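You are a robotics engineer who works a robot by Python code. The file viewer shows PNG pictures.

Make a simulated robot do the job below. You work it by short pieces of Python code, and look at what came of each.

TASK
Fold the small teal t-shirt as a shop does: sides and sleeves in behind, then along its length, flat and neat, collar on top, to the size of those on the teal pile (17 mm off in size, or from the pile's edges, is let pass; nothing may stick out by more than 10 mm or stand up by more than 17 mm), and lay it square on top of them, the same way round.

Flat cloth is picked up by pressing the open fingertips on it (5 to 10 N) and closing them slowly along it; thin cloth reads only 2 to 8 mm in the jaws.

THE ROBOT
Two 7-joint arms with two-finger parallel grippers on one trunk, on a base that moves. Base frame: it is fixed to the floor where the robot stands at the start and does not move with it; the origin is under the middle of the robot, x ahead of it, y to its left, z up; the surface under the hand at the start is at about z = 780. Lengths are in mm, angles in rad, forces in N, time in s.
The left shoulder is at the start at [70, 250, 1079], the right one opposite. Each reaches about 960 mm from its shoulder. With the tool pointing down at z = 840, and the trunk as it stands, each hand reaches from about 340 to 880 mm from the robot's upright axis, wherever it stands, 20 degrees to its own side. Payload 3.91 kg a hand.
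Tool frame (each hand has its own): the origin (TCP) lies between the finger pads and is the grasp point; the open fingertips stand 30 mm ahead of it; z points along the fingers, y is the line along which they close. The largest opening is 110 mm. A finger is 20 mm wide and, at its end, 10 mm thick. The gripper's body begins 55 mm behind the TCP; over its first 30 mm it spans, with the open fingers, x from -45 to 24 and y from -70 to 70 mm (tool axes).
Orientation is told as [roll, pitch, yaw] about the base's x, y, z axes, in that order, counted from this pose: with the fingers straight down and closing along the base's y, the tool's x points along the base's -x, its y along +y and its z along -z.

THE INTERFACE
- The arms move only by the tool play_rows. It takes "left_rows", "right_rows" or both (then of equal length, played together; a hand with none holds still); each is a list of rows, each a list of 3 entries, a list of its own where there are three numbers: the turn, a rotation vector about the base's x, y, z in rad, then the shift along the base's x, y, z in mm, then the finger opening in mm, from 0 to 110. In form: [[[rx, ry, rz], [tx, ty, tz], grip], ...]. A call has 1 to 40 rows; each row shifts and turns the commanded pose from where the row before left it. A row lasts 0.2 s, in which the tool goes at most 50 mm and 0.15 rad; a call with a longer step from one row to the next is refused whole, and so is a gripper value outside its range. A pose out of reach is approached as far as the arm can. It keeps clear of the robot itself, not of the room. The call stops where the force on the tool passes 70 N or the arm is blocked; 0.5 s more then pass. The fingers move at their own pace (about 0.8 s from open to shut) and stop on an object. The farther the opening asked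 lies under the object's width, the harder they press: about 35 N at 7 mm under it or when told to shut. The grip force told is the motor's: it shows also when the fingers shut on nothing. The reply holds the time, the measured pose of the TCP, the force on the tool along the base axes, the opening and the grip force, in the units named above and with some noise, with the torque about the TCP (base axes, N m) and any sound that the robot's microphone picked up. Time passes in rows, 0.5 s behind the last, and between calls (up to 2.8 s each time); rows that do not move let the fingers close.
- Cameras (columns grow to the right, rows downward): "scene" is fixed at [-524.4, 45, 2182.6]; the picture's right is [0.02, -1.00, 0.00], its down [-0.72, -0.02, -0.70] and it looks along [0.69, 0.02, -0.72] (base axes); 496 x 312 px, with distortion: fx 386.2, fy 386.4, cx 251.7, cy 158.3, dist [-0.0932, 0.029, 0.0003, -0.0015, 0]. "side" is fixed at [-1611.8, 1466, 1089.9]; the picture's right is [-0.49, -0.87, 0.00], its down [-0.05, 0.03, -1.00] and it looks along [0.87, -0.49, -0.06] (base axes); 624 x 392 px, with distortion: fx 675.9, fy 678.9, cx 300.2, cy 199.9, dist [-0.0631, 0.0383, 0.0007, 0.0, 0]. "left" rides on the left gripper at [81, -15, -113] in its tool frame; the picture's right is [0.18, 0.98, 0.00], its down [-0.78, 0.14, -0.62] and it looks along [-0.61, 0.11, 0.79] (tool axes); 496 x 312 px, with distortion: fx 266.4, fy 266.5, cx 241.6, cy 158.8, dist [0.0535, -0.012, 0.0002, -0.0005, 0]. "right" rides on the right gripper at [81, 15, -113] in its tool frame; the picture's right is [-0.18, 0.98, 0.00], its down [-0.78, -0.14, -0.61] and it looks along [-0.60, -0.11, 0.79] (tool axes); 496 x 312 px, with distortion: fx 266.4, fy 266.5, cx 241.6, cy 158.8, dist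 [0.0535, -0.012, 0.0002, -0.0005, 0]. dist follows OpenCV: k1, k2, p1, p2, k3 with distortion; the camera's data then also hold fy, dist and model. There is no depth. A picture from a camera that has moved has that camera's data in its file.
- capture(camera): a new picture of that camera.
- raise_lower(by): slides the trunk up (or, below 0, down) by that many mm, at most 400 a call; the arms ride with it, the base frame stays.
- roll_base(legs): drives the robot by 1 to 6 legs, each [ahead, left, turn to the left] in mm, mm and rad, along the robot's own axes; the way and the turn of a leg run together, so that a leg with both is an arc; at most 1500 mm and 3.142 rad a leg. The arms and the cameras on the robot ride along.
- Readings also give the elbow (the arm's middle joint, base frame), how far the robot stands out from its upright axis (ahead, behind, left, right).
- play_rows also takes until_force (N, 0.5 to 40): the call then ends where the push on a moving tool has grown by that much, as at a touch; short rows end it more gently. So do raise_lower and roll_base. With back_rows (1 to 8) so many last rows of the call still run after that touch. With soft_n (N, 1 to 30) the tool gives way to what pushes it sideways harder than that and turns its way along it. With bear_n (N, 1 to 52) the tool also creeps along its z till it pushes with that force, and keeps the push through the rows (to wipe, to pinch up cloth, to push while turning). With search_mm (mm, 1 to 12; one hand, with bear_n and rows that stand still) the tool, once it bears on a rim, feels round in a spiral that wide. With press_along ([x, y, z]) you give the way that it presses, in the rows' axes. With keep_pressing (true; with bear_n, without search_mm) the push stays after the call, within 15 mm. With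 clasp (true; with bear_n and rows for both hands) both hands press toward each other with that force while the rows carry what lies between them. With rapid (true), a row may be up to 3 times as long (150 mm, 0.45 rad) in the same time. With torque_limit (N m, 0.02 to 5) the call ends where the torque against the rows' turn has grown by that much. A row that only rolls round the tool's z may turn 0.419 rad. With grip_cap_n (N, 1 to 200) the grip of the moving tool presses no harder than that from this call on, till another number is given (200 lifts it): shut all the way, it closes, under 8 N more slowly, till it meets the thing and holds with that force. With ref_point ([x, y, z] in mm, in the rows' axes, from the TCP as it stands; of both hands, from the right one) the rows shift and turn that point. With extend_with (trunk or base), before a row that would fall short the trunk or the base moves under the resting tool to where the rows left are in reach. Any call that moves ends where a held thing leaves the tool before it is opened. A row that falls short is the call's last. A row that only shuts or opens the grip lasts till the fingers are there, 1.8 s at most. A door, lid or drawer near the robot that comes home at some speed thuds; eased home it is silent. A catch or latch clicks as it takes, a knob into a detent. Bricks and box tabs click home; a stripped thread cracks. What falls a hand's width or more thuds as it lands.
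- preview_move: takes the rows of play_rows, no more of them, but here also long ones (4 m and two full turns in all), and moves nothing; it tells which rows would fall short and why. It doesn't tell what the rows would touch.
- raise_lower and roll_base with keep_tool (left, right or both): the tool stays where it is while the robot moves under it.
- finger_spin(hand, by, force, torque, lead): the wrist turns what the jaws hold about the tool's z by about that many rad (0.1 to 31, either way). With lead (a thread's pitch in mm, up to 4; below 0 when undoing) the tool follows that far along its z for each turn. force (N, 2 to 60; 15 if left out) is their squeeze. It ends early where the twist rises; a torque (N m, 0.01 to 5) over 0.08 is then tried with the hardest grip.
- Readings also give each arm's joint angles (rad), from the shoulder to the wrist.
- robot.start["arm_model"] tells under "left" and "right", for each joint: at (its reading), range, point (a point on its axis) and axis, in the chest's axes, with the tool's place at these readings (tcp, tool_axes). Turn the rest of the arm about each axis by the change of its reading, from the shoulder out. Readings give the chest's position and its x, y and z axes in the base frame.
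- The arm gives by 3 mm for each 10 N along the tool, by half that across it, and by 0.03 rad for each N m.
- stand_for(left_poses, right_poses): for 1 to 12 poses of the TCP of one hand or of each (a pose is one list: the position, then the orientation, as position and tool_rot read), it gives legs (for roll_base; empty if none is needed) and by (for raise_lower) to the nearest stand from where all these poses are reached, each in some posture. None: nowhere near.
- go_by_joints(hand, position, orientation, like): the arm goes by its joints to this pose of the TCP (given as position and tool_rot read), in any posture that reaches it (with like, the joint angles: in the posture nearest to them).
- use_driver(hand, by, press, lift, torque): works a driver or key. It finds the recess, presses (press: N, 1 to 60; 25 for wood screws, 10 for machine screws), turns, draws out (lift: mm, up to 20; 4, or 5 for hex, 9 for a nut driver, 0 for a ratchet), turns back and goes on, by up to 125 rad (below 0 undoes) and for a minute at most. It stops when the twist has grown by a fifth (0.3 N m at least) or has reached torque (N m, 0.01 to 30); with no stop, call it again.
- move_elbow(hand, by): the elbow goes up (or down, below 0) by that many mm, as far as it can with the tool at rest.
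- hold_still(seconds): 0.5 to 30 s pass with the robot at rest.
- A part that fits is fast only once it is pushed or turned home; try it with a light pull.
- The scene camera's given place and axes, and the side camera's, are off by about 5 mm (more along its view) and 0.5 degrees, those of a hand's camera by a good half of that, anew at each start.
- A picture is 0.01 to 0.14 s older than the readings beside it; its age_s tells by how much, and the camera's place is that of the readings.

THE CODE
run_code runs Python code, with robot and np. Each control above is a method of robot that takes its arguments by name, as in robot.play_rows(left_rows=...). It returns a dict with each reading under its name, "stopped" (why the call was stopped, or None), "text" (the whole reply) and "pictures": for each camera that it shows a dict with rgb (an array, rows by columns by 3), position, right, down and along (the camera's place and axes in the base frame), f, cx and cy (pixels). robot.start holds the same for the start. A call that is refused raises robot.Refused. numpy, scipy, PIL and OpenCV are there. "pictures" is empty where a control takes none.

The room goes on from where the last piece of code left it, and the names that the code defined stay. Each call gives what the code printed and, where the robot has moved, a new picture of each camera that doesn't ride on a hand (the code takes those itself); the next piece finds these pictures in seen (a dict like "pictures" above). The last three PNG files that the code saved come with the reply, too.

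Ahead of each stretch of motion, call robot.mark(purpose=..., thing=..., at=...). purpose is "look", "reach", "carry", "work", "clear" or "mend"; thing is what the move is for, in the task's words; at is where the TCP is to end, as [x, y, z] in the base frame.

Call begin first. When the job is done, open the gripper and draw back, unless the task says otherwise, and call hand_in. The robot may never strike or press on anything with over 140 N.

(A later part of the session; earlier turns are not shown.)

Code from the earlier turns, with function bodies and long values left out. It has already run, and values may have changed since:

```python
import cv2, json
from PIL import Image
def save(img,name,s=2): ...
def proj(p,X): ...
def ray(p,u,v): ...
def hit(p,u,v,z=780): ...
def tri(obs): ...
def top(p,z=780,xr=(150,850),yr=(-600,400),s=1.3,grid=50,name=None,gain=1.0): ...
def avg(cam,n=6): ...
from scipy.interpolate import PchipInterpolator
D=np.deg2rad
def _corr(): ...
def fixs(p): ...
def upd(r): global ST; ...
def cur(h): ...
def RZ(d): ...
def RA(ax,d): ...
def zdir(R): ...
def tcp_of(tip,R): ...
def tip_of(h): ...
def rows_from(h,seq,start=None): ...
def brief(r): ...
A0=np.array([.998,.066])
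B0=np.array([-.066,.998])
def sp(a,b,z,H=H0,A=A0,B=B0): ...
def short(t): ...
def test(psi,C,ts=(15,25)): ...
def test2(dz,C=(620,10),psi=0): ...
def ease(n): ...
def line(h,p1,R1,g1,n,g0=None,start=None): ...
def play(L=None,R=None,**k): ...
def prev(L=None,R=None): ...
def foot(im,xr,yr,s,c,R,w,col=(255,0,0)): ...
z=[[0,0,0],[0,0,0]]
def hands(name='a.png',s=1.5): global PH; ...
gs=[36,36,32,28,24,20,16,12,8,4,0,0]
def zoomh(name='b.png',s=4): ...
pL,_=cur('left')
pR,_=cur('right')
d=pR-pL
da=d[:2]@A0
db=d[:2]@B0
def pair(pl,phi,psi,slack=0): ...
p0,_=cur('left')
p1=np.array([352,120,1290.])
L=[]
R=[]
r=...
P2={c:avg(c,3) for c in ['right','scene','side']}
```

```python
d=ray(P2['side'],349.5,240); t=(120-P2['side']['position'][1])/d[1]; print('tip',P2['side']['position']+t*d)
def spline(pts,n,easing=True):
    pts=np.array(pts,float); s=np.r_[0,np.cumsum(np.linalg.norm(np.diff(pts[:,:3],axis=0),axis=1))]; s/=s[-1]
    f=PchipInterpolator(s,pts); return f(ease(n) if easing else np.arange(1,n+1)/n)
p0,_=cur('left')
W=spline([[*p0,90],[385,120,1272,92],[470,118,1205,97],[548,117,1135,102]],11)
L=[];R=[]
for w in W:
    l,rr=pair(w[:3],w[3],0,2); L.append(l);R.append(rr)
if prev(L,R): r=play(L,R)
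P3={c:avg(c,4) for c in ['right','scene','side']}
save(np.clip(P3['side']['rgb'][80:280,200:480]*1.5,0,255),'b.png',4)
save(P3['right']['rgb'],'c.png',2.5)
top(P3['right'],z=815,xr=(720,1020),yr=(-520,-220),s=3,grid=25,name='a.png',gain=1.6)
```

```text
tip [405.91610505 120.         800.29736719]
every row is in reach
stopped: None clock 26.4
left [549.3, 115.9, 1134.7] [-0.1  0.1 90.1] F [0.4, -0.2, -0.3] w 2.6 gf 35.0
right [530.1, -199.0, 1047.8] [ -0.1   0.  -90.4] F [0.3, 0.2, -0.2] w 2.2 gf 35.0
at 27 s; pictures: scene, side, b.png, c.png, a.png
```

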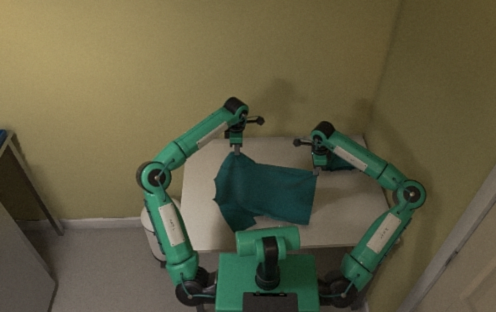

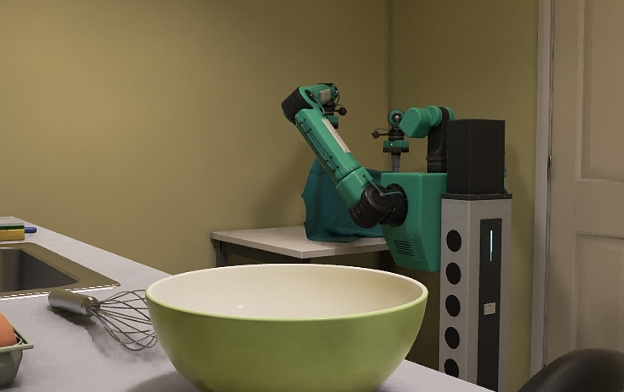

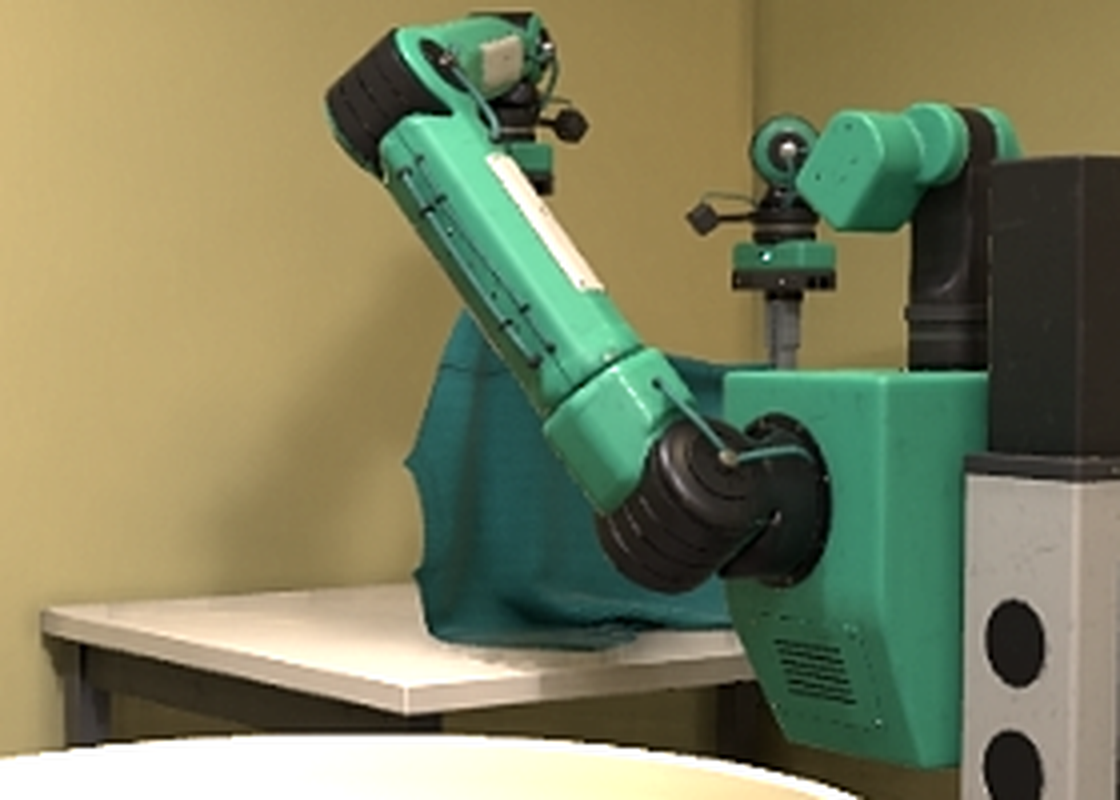

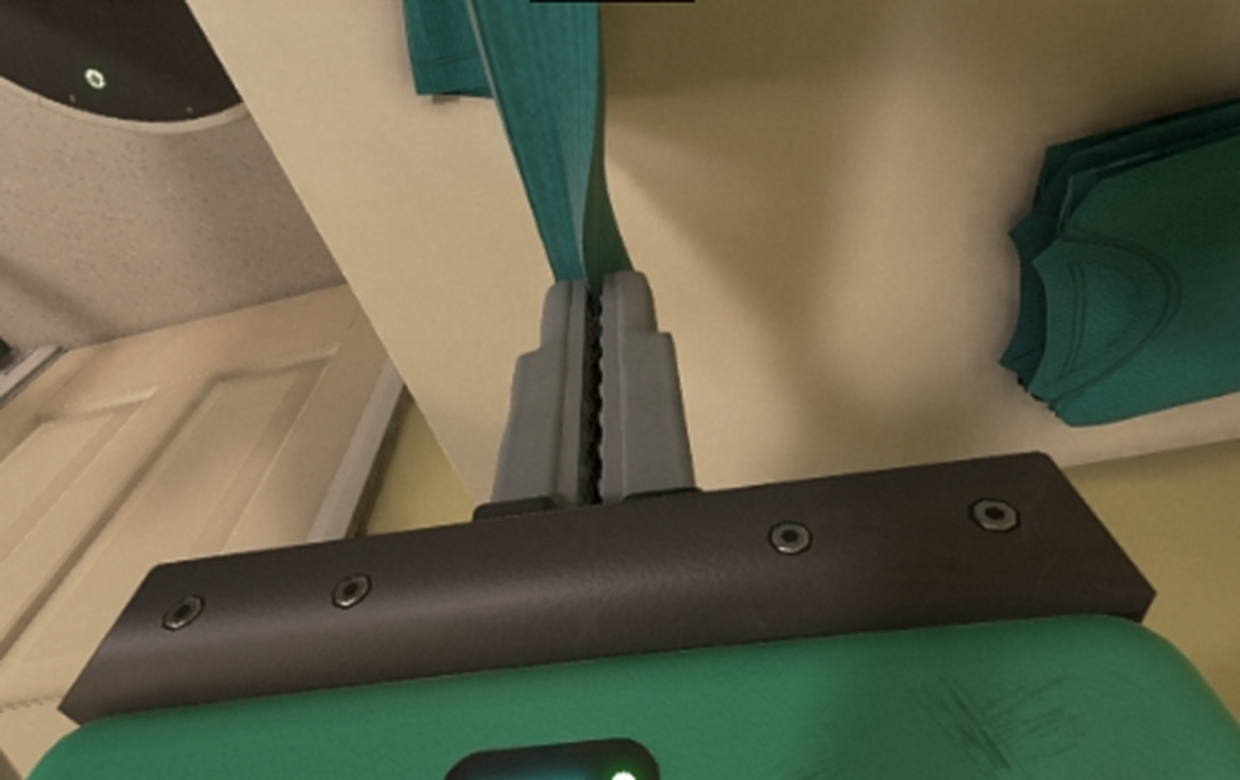

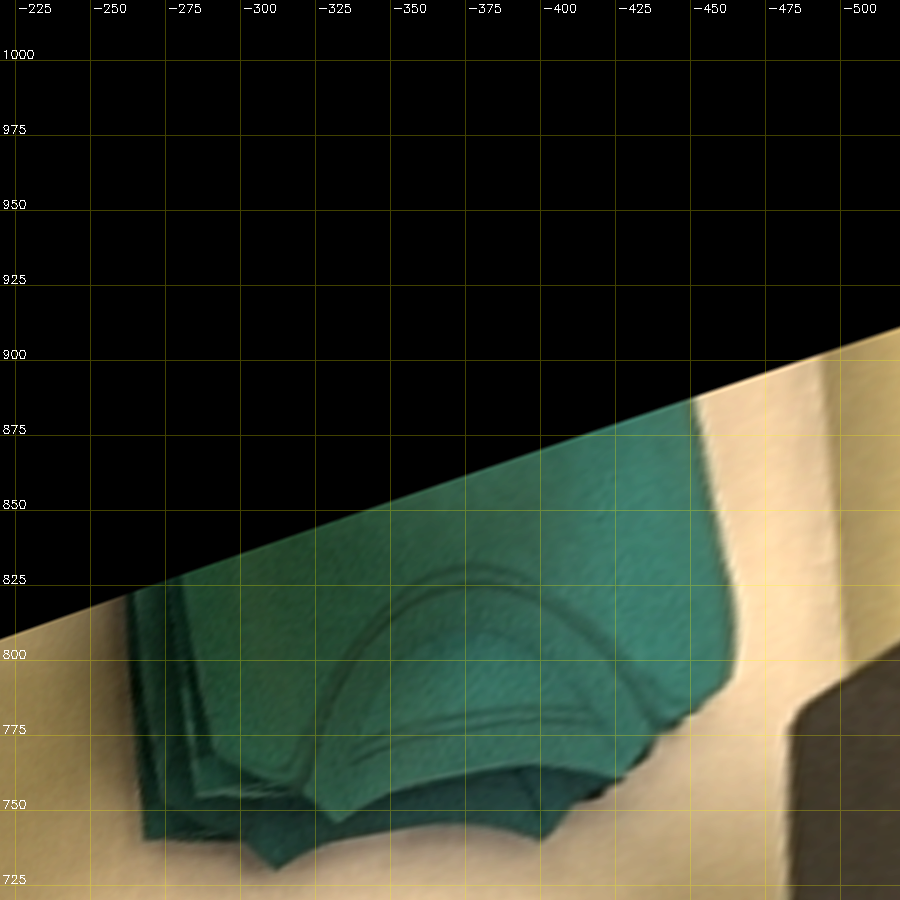

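```python
p0,_=cur('left')
W=spline([[*p0,102],[650,117,1042,110],[740,117,955,128],[795,117,890,150],[822,117,848,165]],15)
L=[];R=[]
for w in W:
    l,rr=pair(w[:3],w[3],0,2); L.append(l);R.append(rr)
if prev(L,R): r=play(L,R)
P4={c:avg(c,6) for c in ['scene','side']}
hands()
save(np.clip(P4['side']['rgb'][170:270,200:450]*1.5,0,255),'b.png',5)
top(fixs(P4['scene']),xr=(280,1000),yr=(-500,400),s=1.4,name='c.png',gain=1.8)
```

```text
every row is in reach
stopped: None clock 30.9
left [824.2, 116.6, 847.8] [ 0.  -0.2 90.2] F [0.0, -0.4, -0.3] w 2.6 gf 35.0
right [738.7, -199.4, 822.2] [  0.1   0.  -89.8] F [0.2, 0.2, 0.2] w 2.2 gf 35.1
at 31 s; pictures: scene, side, a.png, b.png, c.png
```

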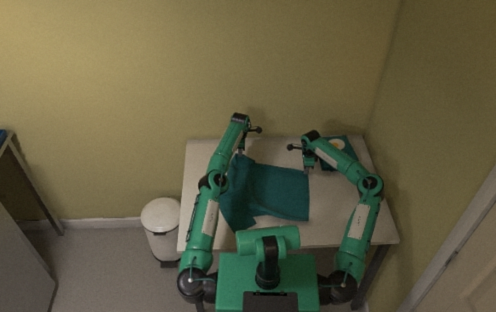

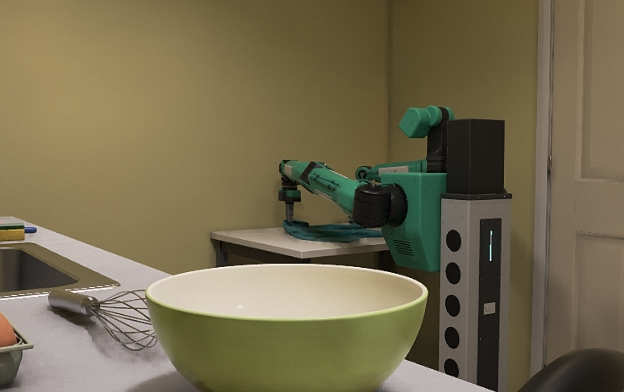

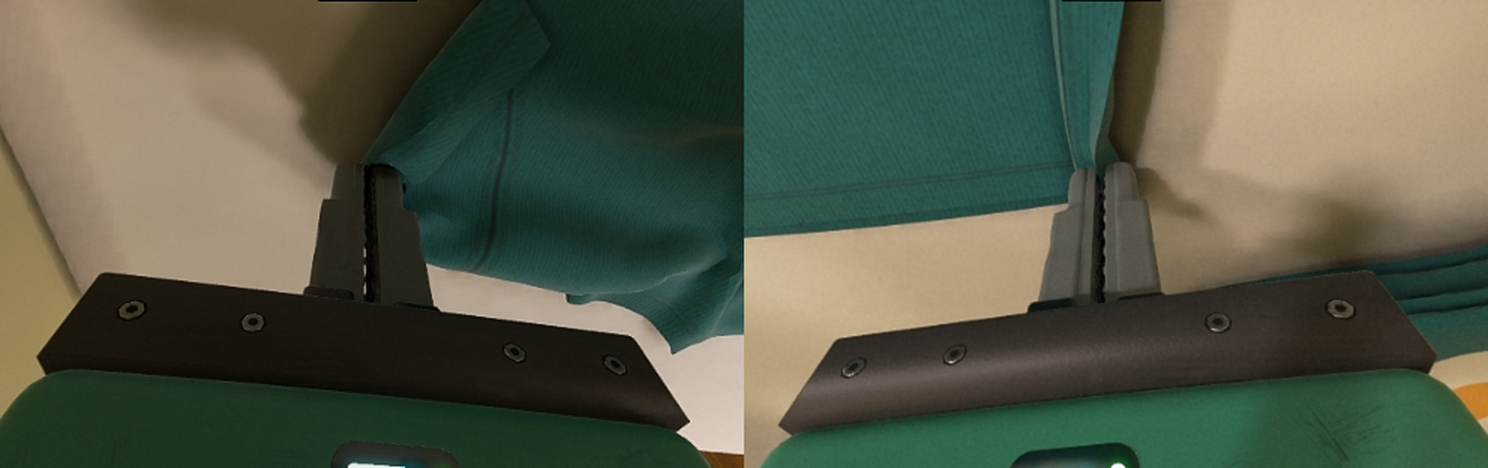

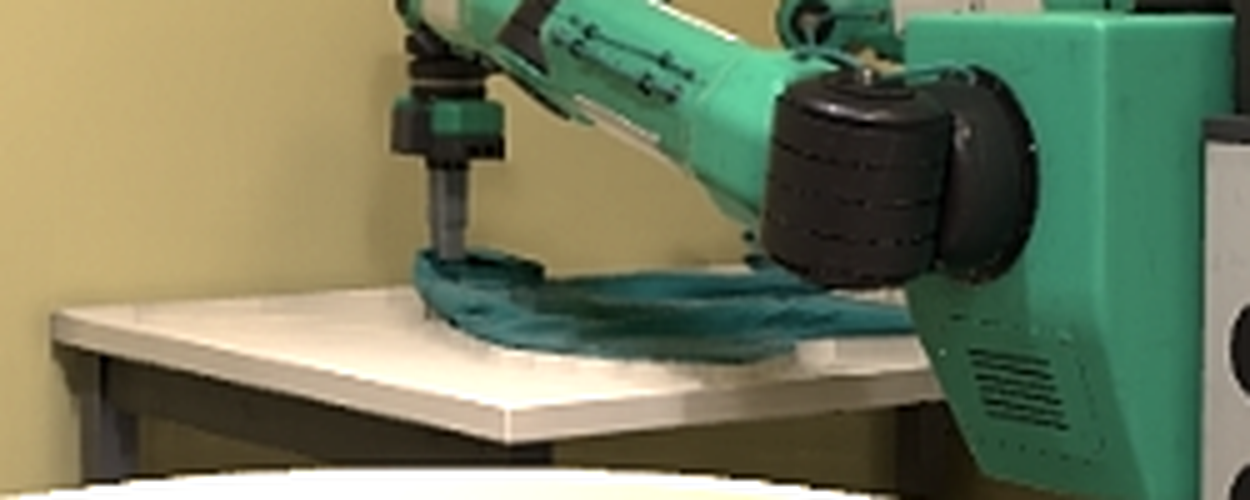

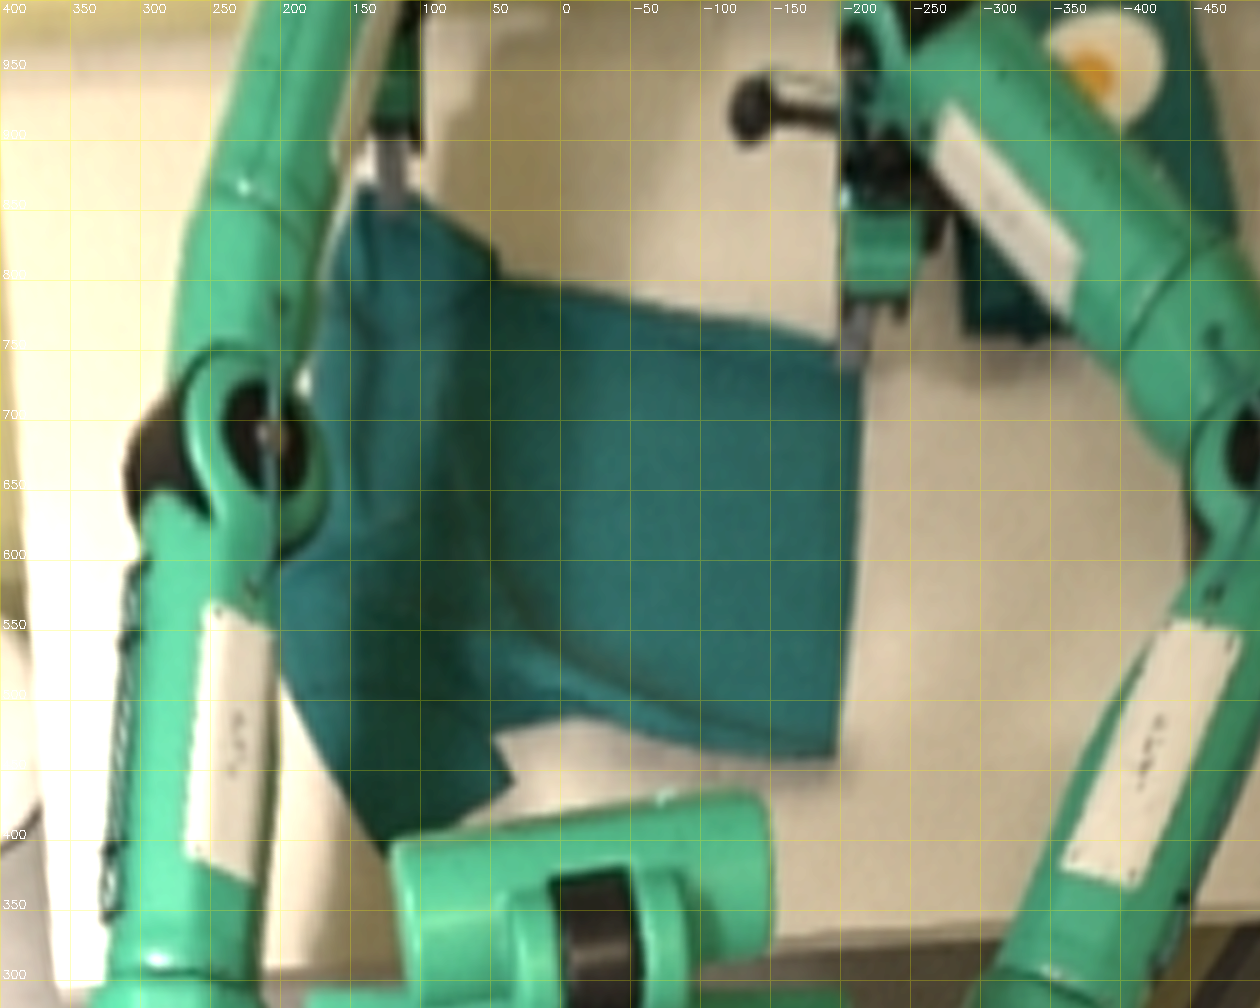

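```python
P4={c:avg(c,16) for c in ['scene','side']}
def enh(im,lo=None,hi=None,g=0.8):
    im=im.astype(float); hi=hi or 140; return (np.clip(im/hi,0,1)**g*255).astype(np.uint8)
save(enh(P4['scene']['rgb'][135:245,200:330],hi=110),'a.png',9)
save(enh(P4['side']['rgb'][205:255,270:400],hi=150),'b.png',10)
save(enh(avg('left',4)['rgb'][0:260,200:496],hi=170),'c.png',4)
```

```text
at 31 s; pictures: a.png, b.png, c.png
```

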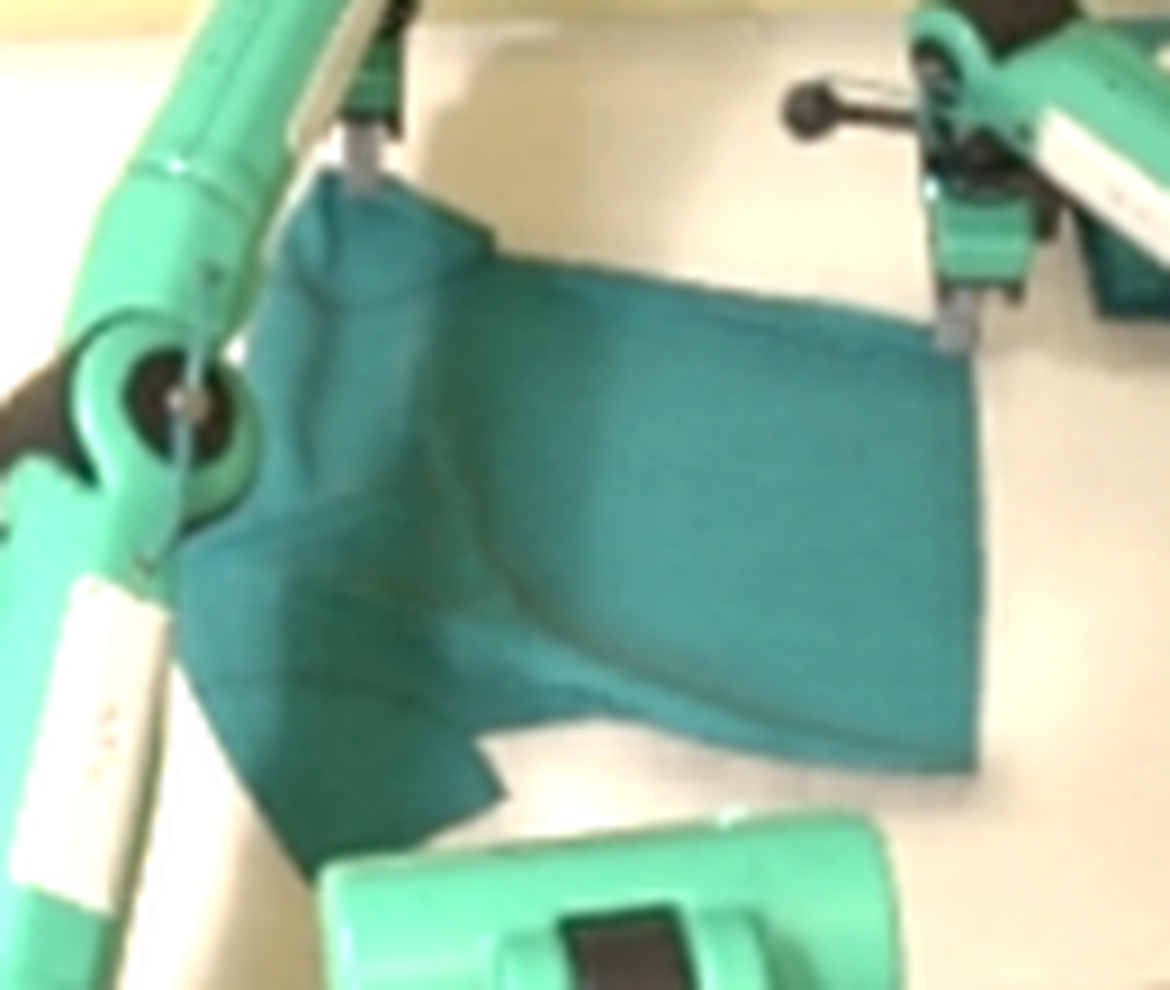

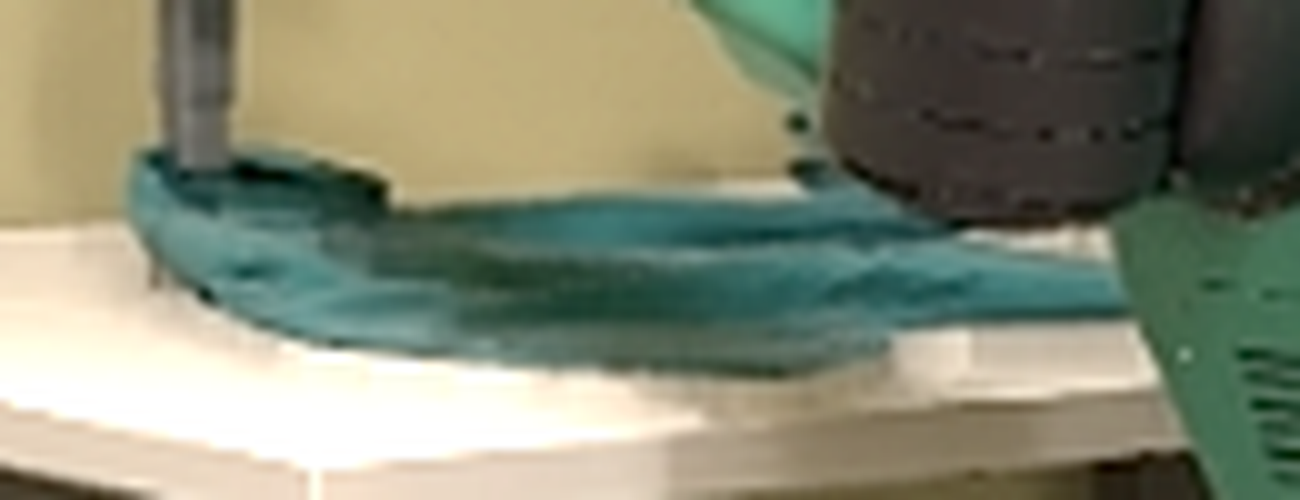

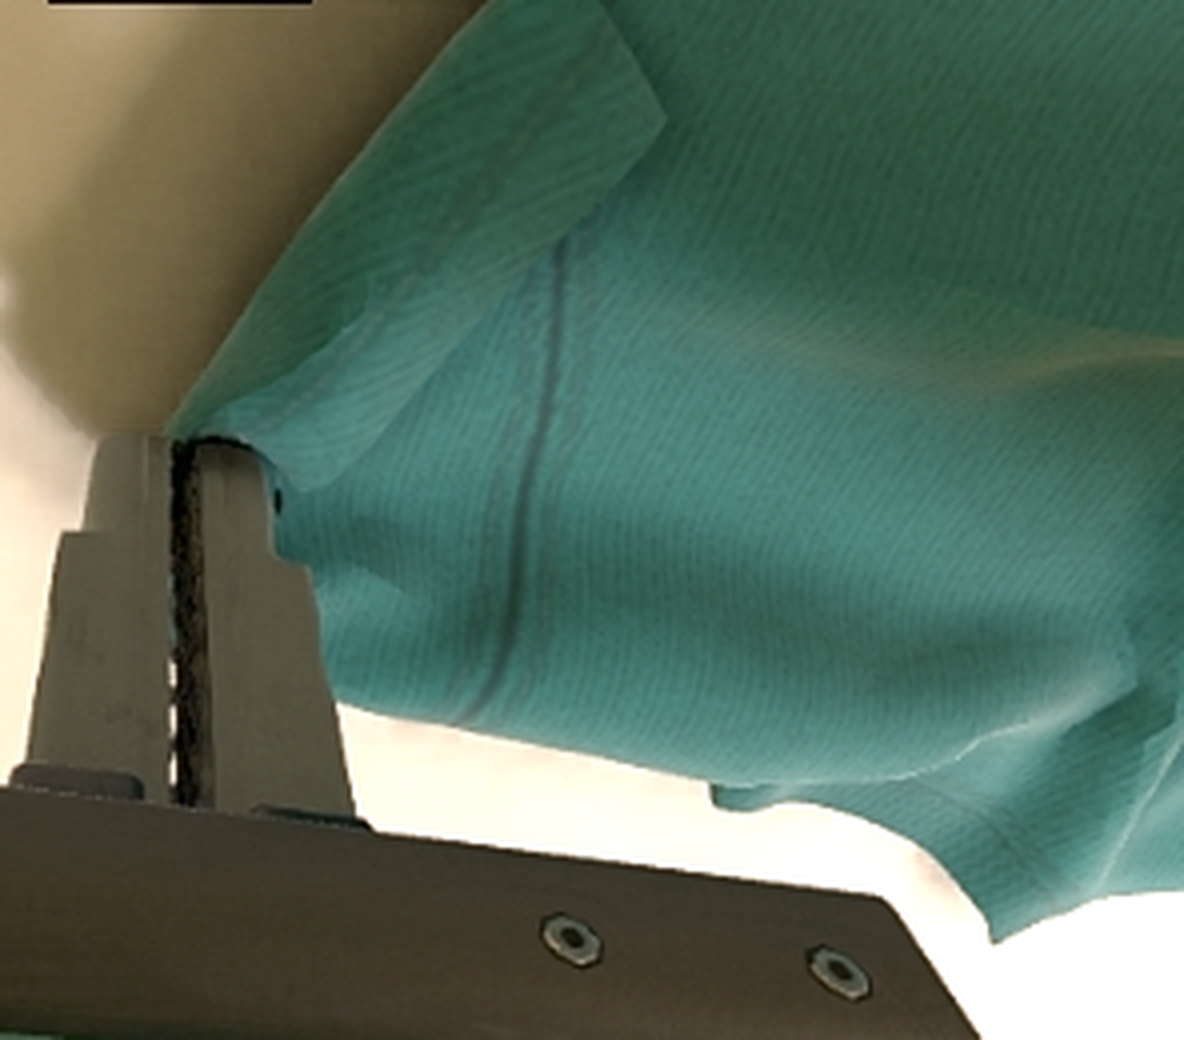

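```python
print(hit(PH['left'],448.75,235,785),hit(PH['left'],378,199,785))
robot.mark(purpose='work',thing='small teal t-shirt (draw it flat)',at=[850,68,850])
tl=tip_of('left');tr=tip_of('right'); print(tl,tr)
RL=RA([0,1,0],-18)*RZ(90); print(zdir(RL))
L=line('left',tcp_of(tl+[36,-48,8],RL),RL,0,10,0); R=line('right',tcp_of(tr+[30,-51,6],RZ(-90)),RZ(-90),0,10,0)
if prev(L,R): r=play(L,R)
def look(n=10):
    global PS,PD
    PS=avg('scene',n);PD=avg('side',n)
    a=cv2.resize(enh(PS['rgb'][135:245,200:345],hi=120),None,fx=6,fy=6,interpolation=cv2.INTER_CUBIC)
    b=cv2.resize(enh(PD['rgb'][200:255,265:410],hi=170),None,fx=6,fy=6,interpolation=cv2.INTER_CUBIC)
    Image.fromarray(np.vstack([a,b])).save('b.png')
hands(); look()
```

```text
[583.52887965 231.90859665 785.        ] [679.75523756 195.5128681  785.        ]
[824.19961556 116.71999906 817.80024   ] [ 738.75999953 -199.39977222  792.20006   ]
[ 0.30901699  0.         -0.95105652]
every row is in reach
stopped: None clock 34.0
left [848.3, 69.2, 854.0] [-17.9   0.3  89.9] F [0.2, -0.5, -0.3] w 2.6 gf 35.3
right [768.6, -251.2, 828.3] [  0.1   0.1 -89.7] F [0.3, 0.8, -0.3] w 2.2 gf 34.8
at 34 s; pictures: scene, side, a.png, b.png
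```

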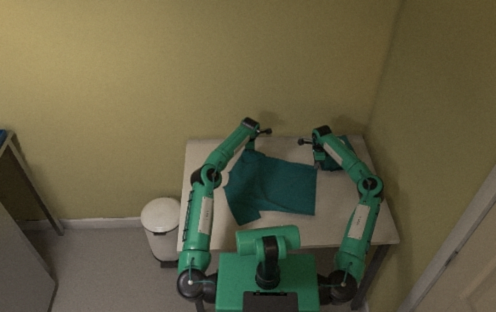

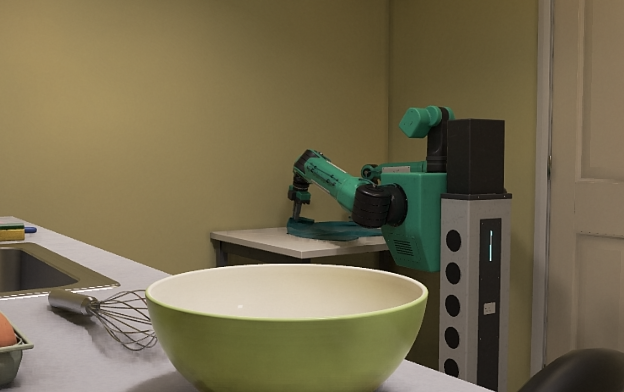

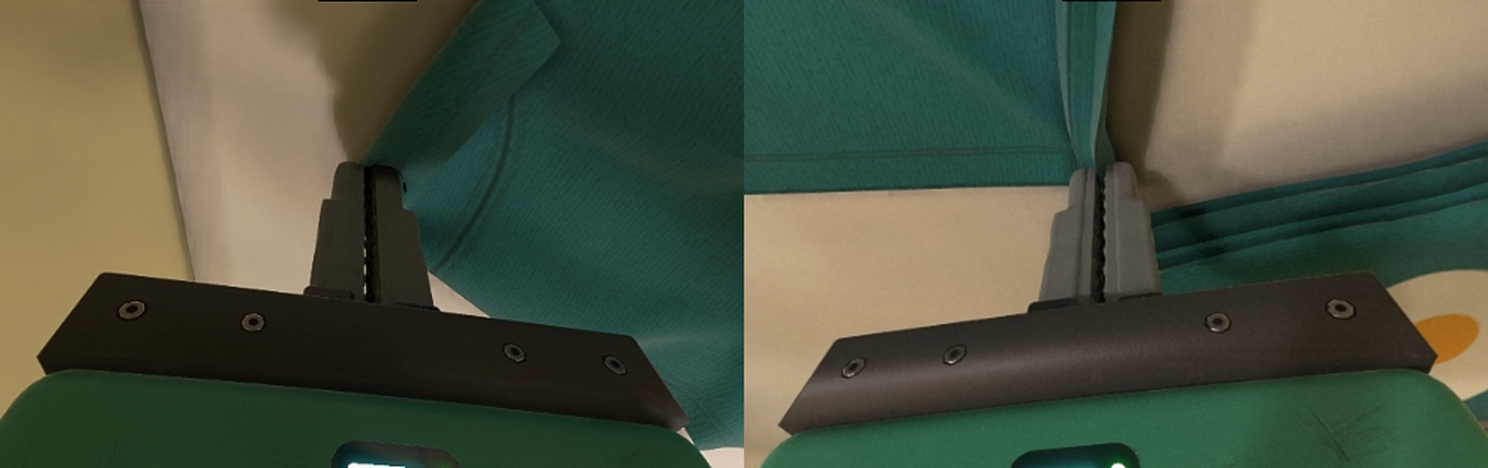

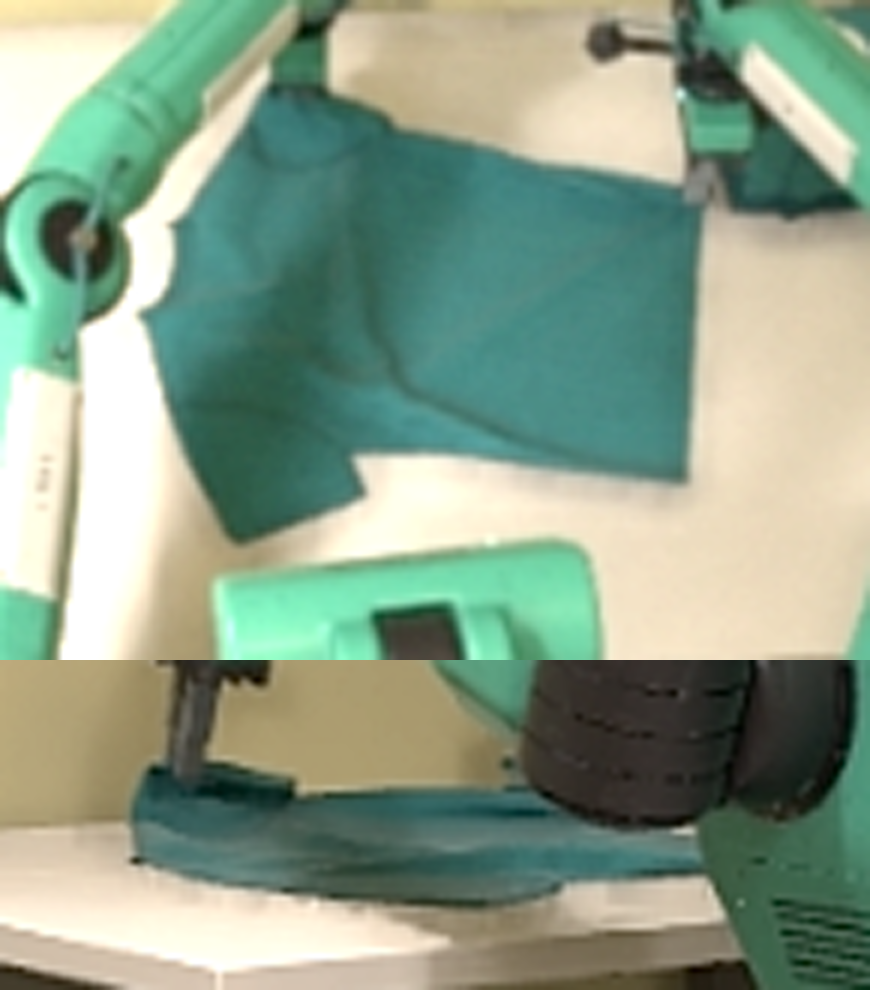

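```python
half=[(162,0),(161,263.5),(205.4,248.5),(259.3,336.2),(139.7,407),(64,437),(54.2,448),(42,437),(0,432)]
OUT=np.array(half+[(-a,b) for a,b in half[::-1]],float)
def draw(im,pts,xr,yr,s,col=(255,0,0),closed=True):
    q=np.array([[(yr[1]-p[1])*s,(xr[1]-p[0])*s] for p in pts]); cv2.polylines(im,[np.int32(np.round(q))],closed,col,1,cv2.LINE_AA); return im
xr,yr,s=(330,950),(-350,300),1.7
q=fixs(PS); q['rgb']=enh(PS['rgb'],hi=125)
im=top(q,782,xr,yr,s,50)
Hc=np.array([768.6-114,-251.2-14]); 
draw(im,[Hc+[a,b] for a,b in OUT],xr,yr,s); Image.fromarray(im).save('a.png')
```

```text
at 34 s; pictures: a.png
```

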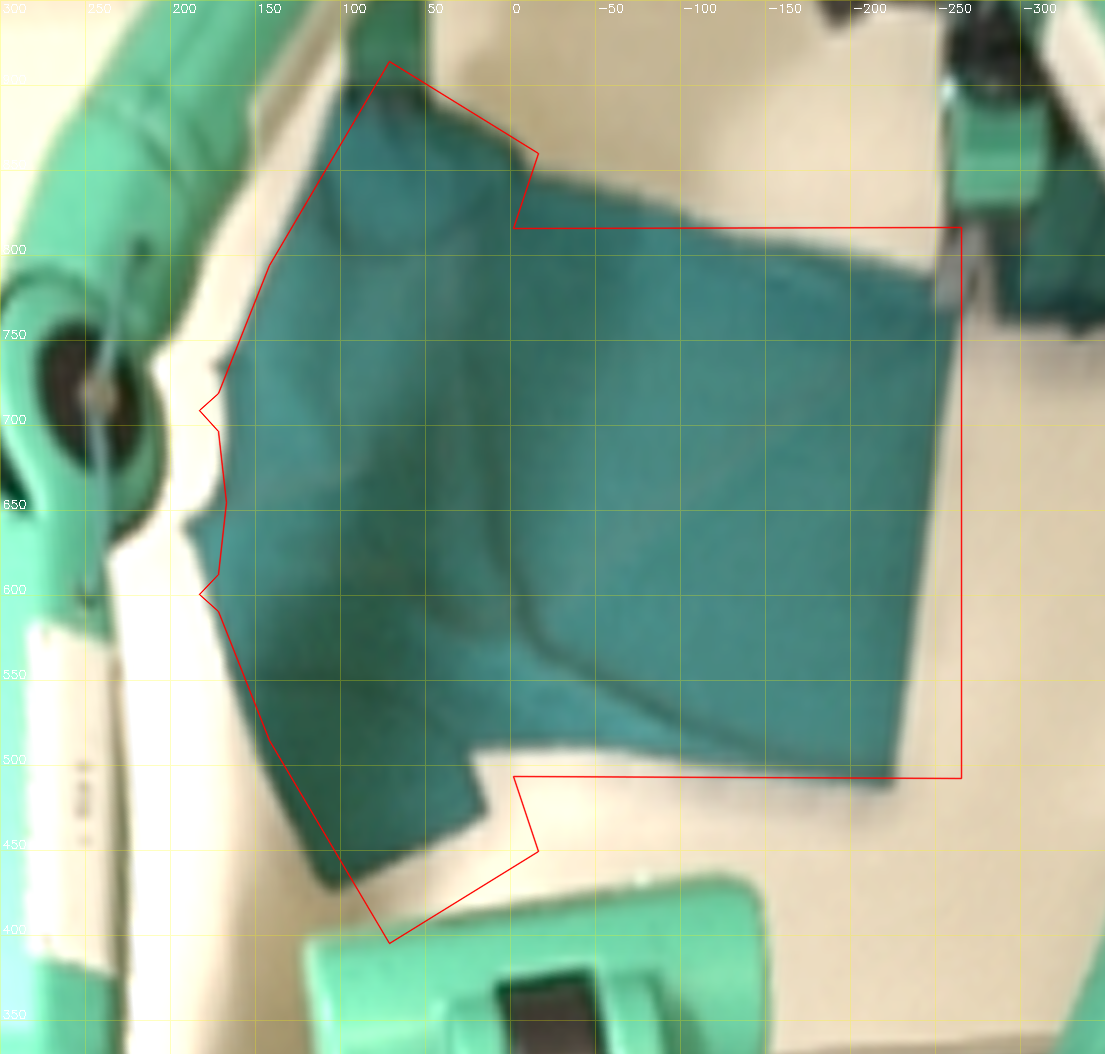

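```python
robot.mark(purpose='work',thing='small teal t-shirt (draw it flat)',at=[878,58,828])
RL=RZ(-6.5)*RA([0,1,0],-30)*RZ(90)
L=line('left',tcp_of([894,58,802],RL),RL,0,6,0); R=line('right',tcp_of([769,-250,795],RZ(-96.5)),RZ(-96.5),0,6,0)
if prev(L,R): r=play(L,R)
hands(); look()
def overlay(H,psi,outline=None,xr=(330,950),yr=(-350,300),s=1.6,z=782,name='c.png'):
    q=fixs(PS); q['rgb']=enh(PS['rgb'],hi=125); im=top(q,z,xr,yr,s,50)
    A=RZ(psi).apply([1,0,0])[:2];B=RZ(psi).apply([0,1,0])[:2]
    draw(im,[np.array(H)+a*A+b*B for a,b in (OUT if outline is None else outline)],xr,yr,s); Image.fromarray(im).save(name)
overlay((649,-247),-6.5)
```

```text
every row is in reach
stopped: None clock 36.0
left [879.1, 60.0, 828.2] [-30.1  -0.4  83.4] F [-0.7, -0.3, -0.3] w 2.6 gf 35.4
right [770.0, -250.4, 824.6] [ -0.2   0.  -96.6] F [0.3, 0.6, -0.1] w 2.2 gf 35.0
at 36 s; pictures: scene, side, a.png, b.png, c.png
```

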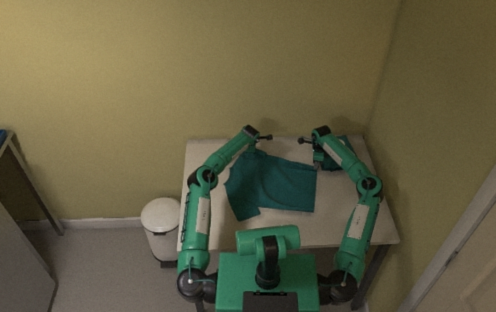

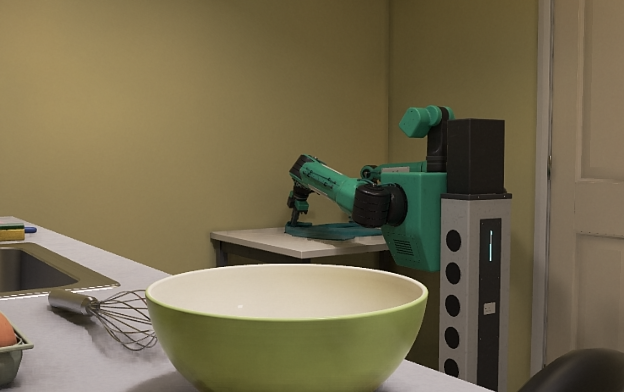

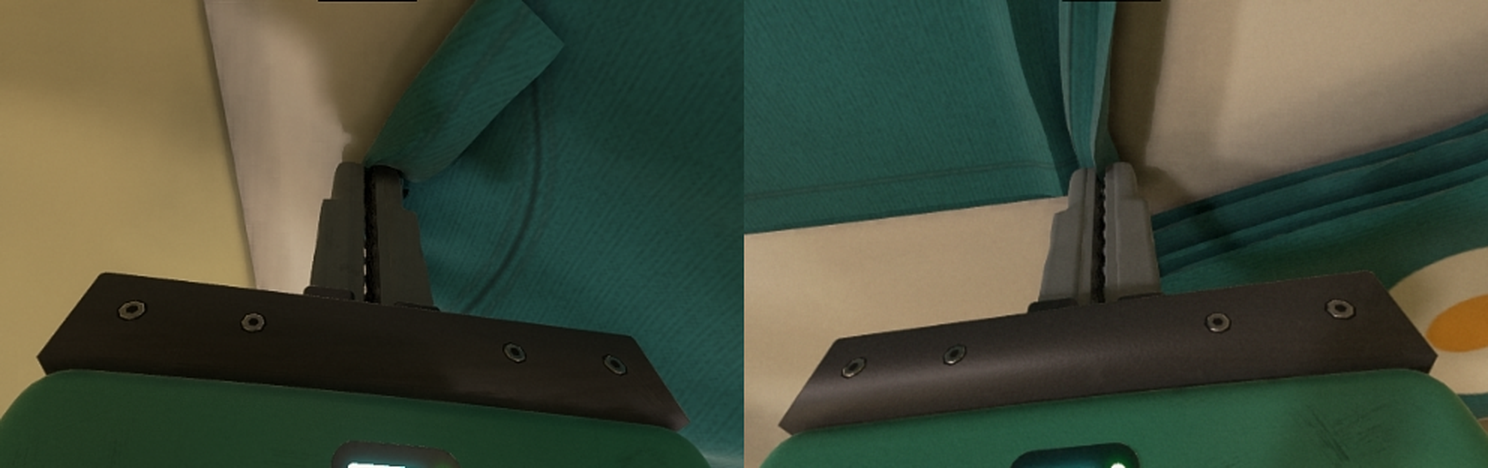

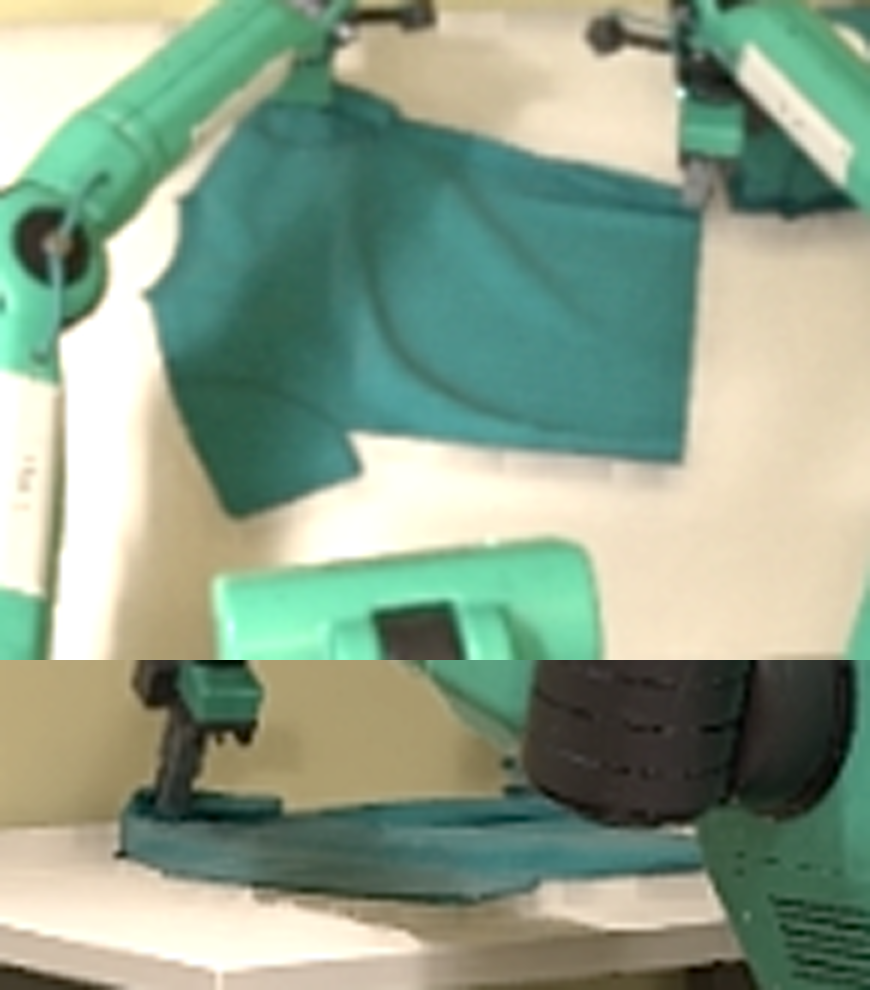

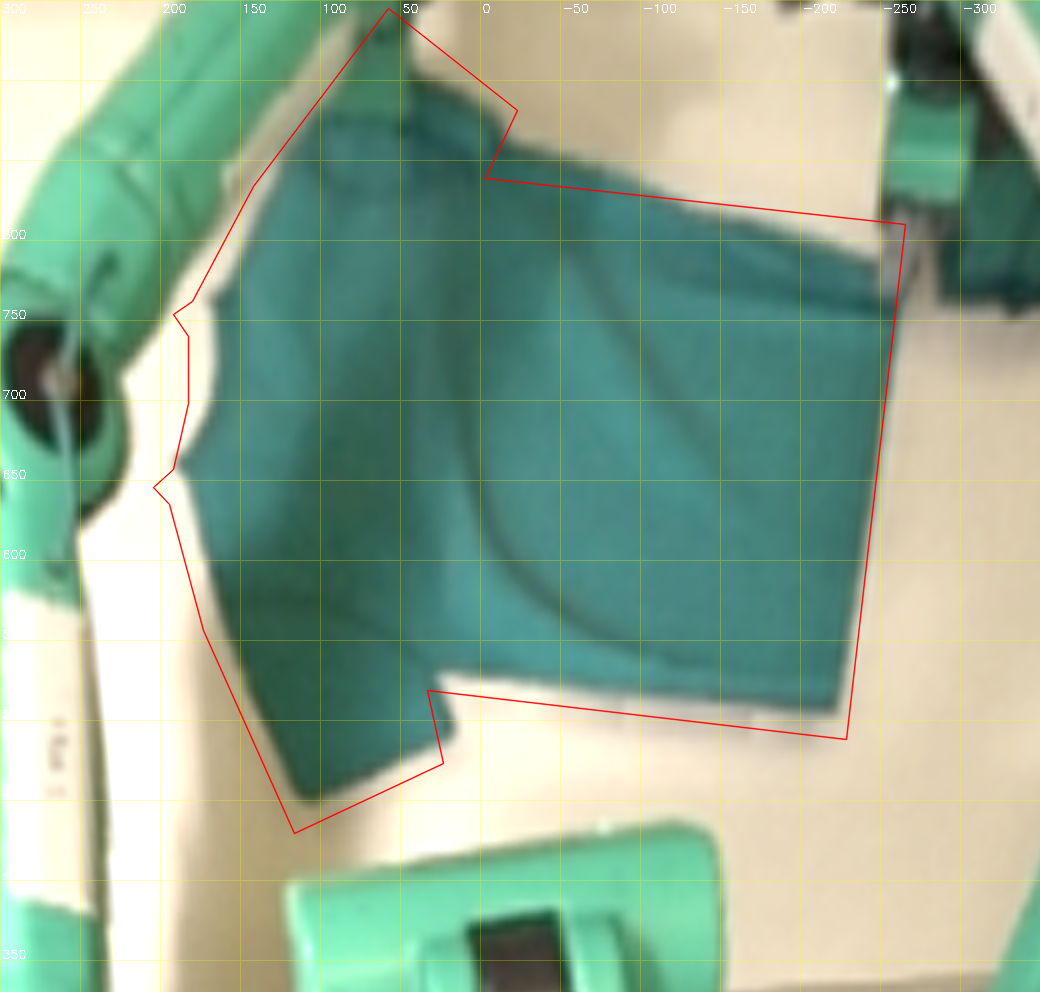

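```python
class Fr:
    def __init__(s,H,psi): s.H=np.array([*H,780.]); s.psi=psi; s.A=RZ(psi).apply([1,0,0]); s.B=RZ(psi).apply([0,1,0])
    def p(s,a,b,z): return s.H+a*s.A+b*s.B+np.array([0,0,z])
    def ab(s,p): d=np.array([p[0],p[1],p[2] if len(p)>2 else 780])-s.H; return np.round([d@s.A,d@s.B,d[2]],1)
F=Fr((663.5,-246),-6.5)
print(F.ab(tip_of('left')),F.ab(tip_of('right')))
def RLs(t,F): return RZ(F.psi)*RA([0,1,0],-t)*RZ(90)     # t>0: fingers point toward +a
def RRs(t,F): return RZ(F.psi)*RA([0,1,0],-t)*RZ(-90)
def keyed(keys,n,ts=None):
    keys=np.array(keys,float); ts=np.linspace(0,1,len(keys)) if ts is None else np.array(ts,float)
    return PchipInterpolator(ts,keys)(ease(n))
la=F.ab(tip_of('left')); ra=F.ab(tip_of('right'))
K=[[*la,30,*ra,0],[160,333,88,28,100,8,36,0],[88,335,140,22,68,8,60,0],[12,336,108,14,50,8,56,0],[-30,334,52,6,54,8,38,0]]
W=keyed(K,16)
L=[(tcp_of(F.p(*w[0:3]),RLs(w[3],F)),RLs(w[3],F),0) for w in W]; R=[(tcp_of(F.p(*w[4:7]),RRs(w[7],F)),RRs(w[7],F),0) for w in W]
robot.mark(purpose='work',thing='small teal t-shirt (fold the far side and sleeve in behind)',at=np.round(F.p(-18,332,36)).tolist())
if prev(L,R): r=play(L,R)
hands(); look()
def folded(c1,c2=None):
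    return OUT
overlay(F.H[:2],F.psi)
```

```text
[194.6 328.6  22.2] [106.2   7.7  14.6]
every row is in reach
stopped: None clock 40.3
left [668.8, 89.4, 862.8] [-6.   0.2 83.8] F [0.2, -0.2, -0.2] w 2.6 gf 35.3
right [717.5, -243.6, 848.9] [ -0.2   0.  -96.6] F [0.1, 0.4, -0.1] w 2.2 gf 35.2
at 40 s; pictures: scene, side, a.png, b.png, c.png
```

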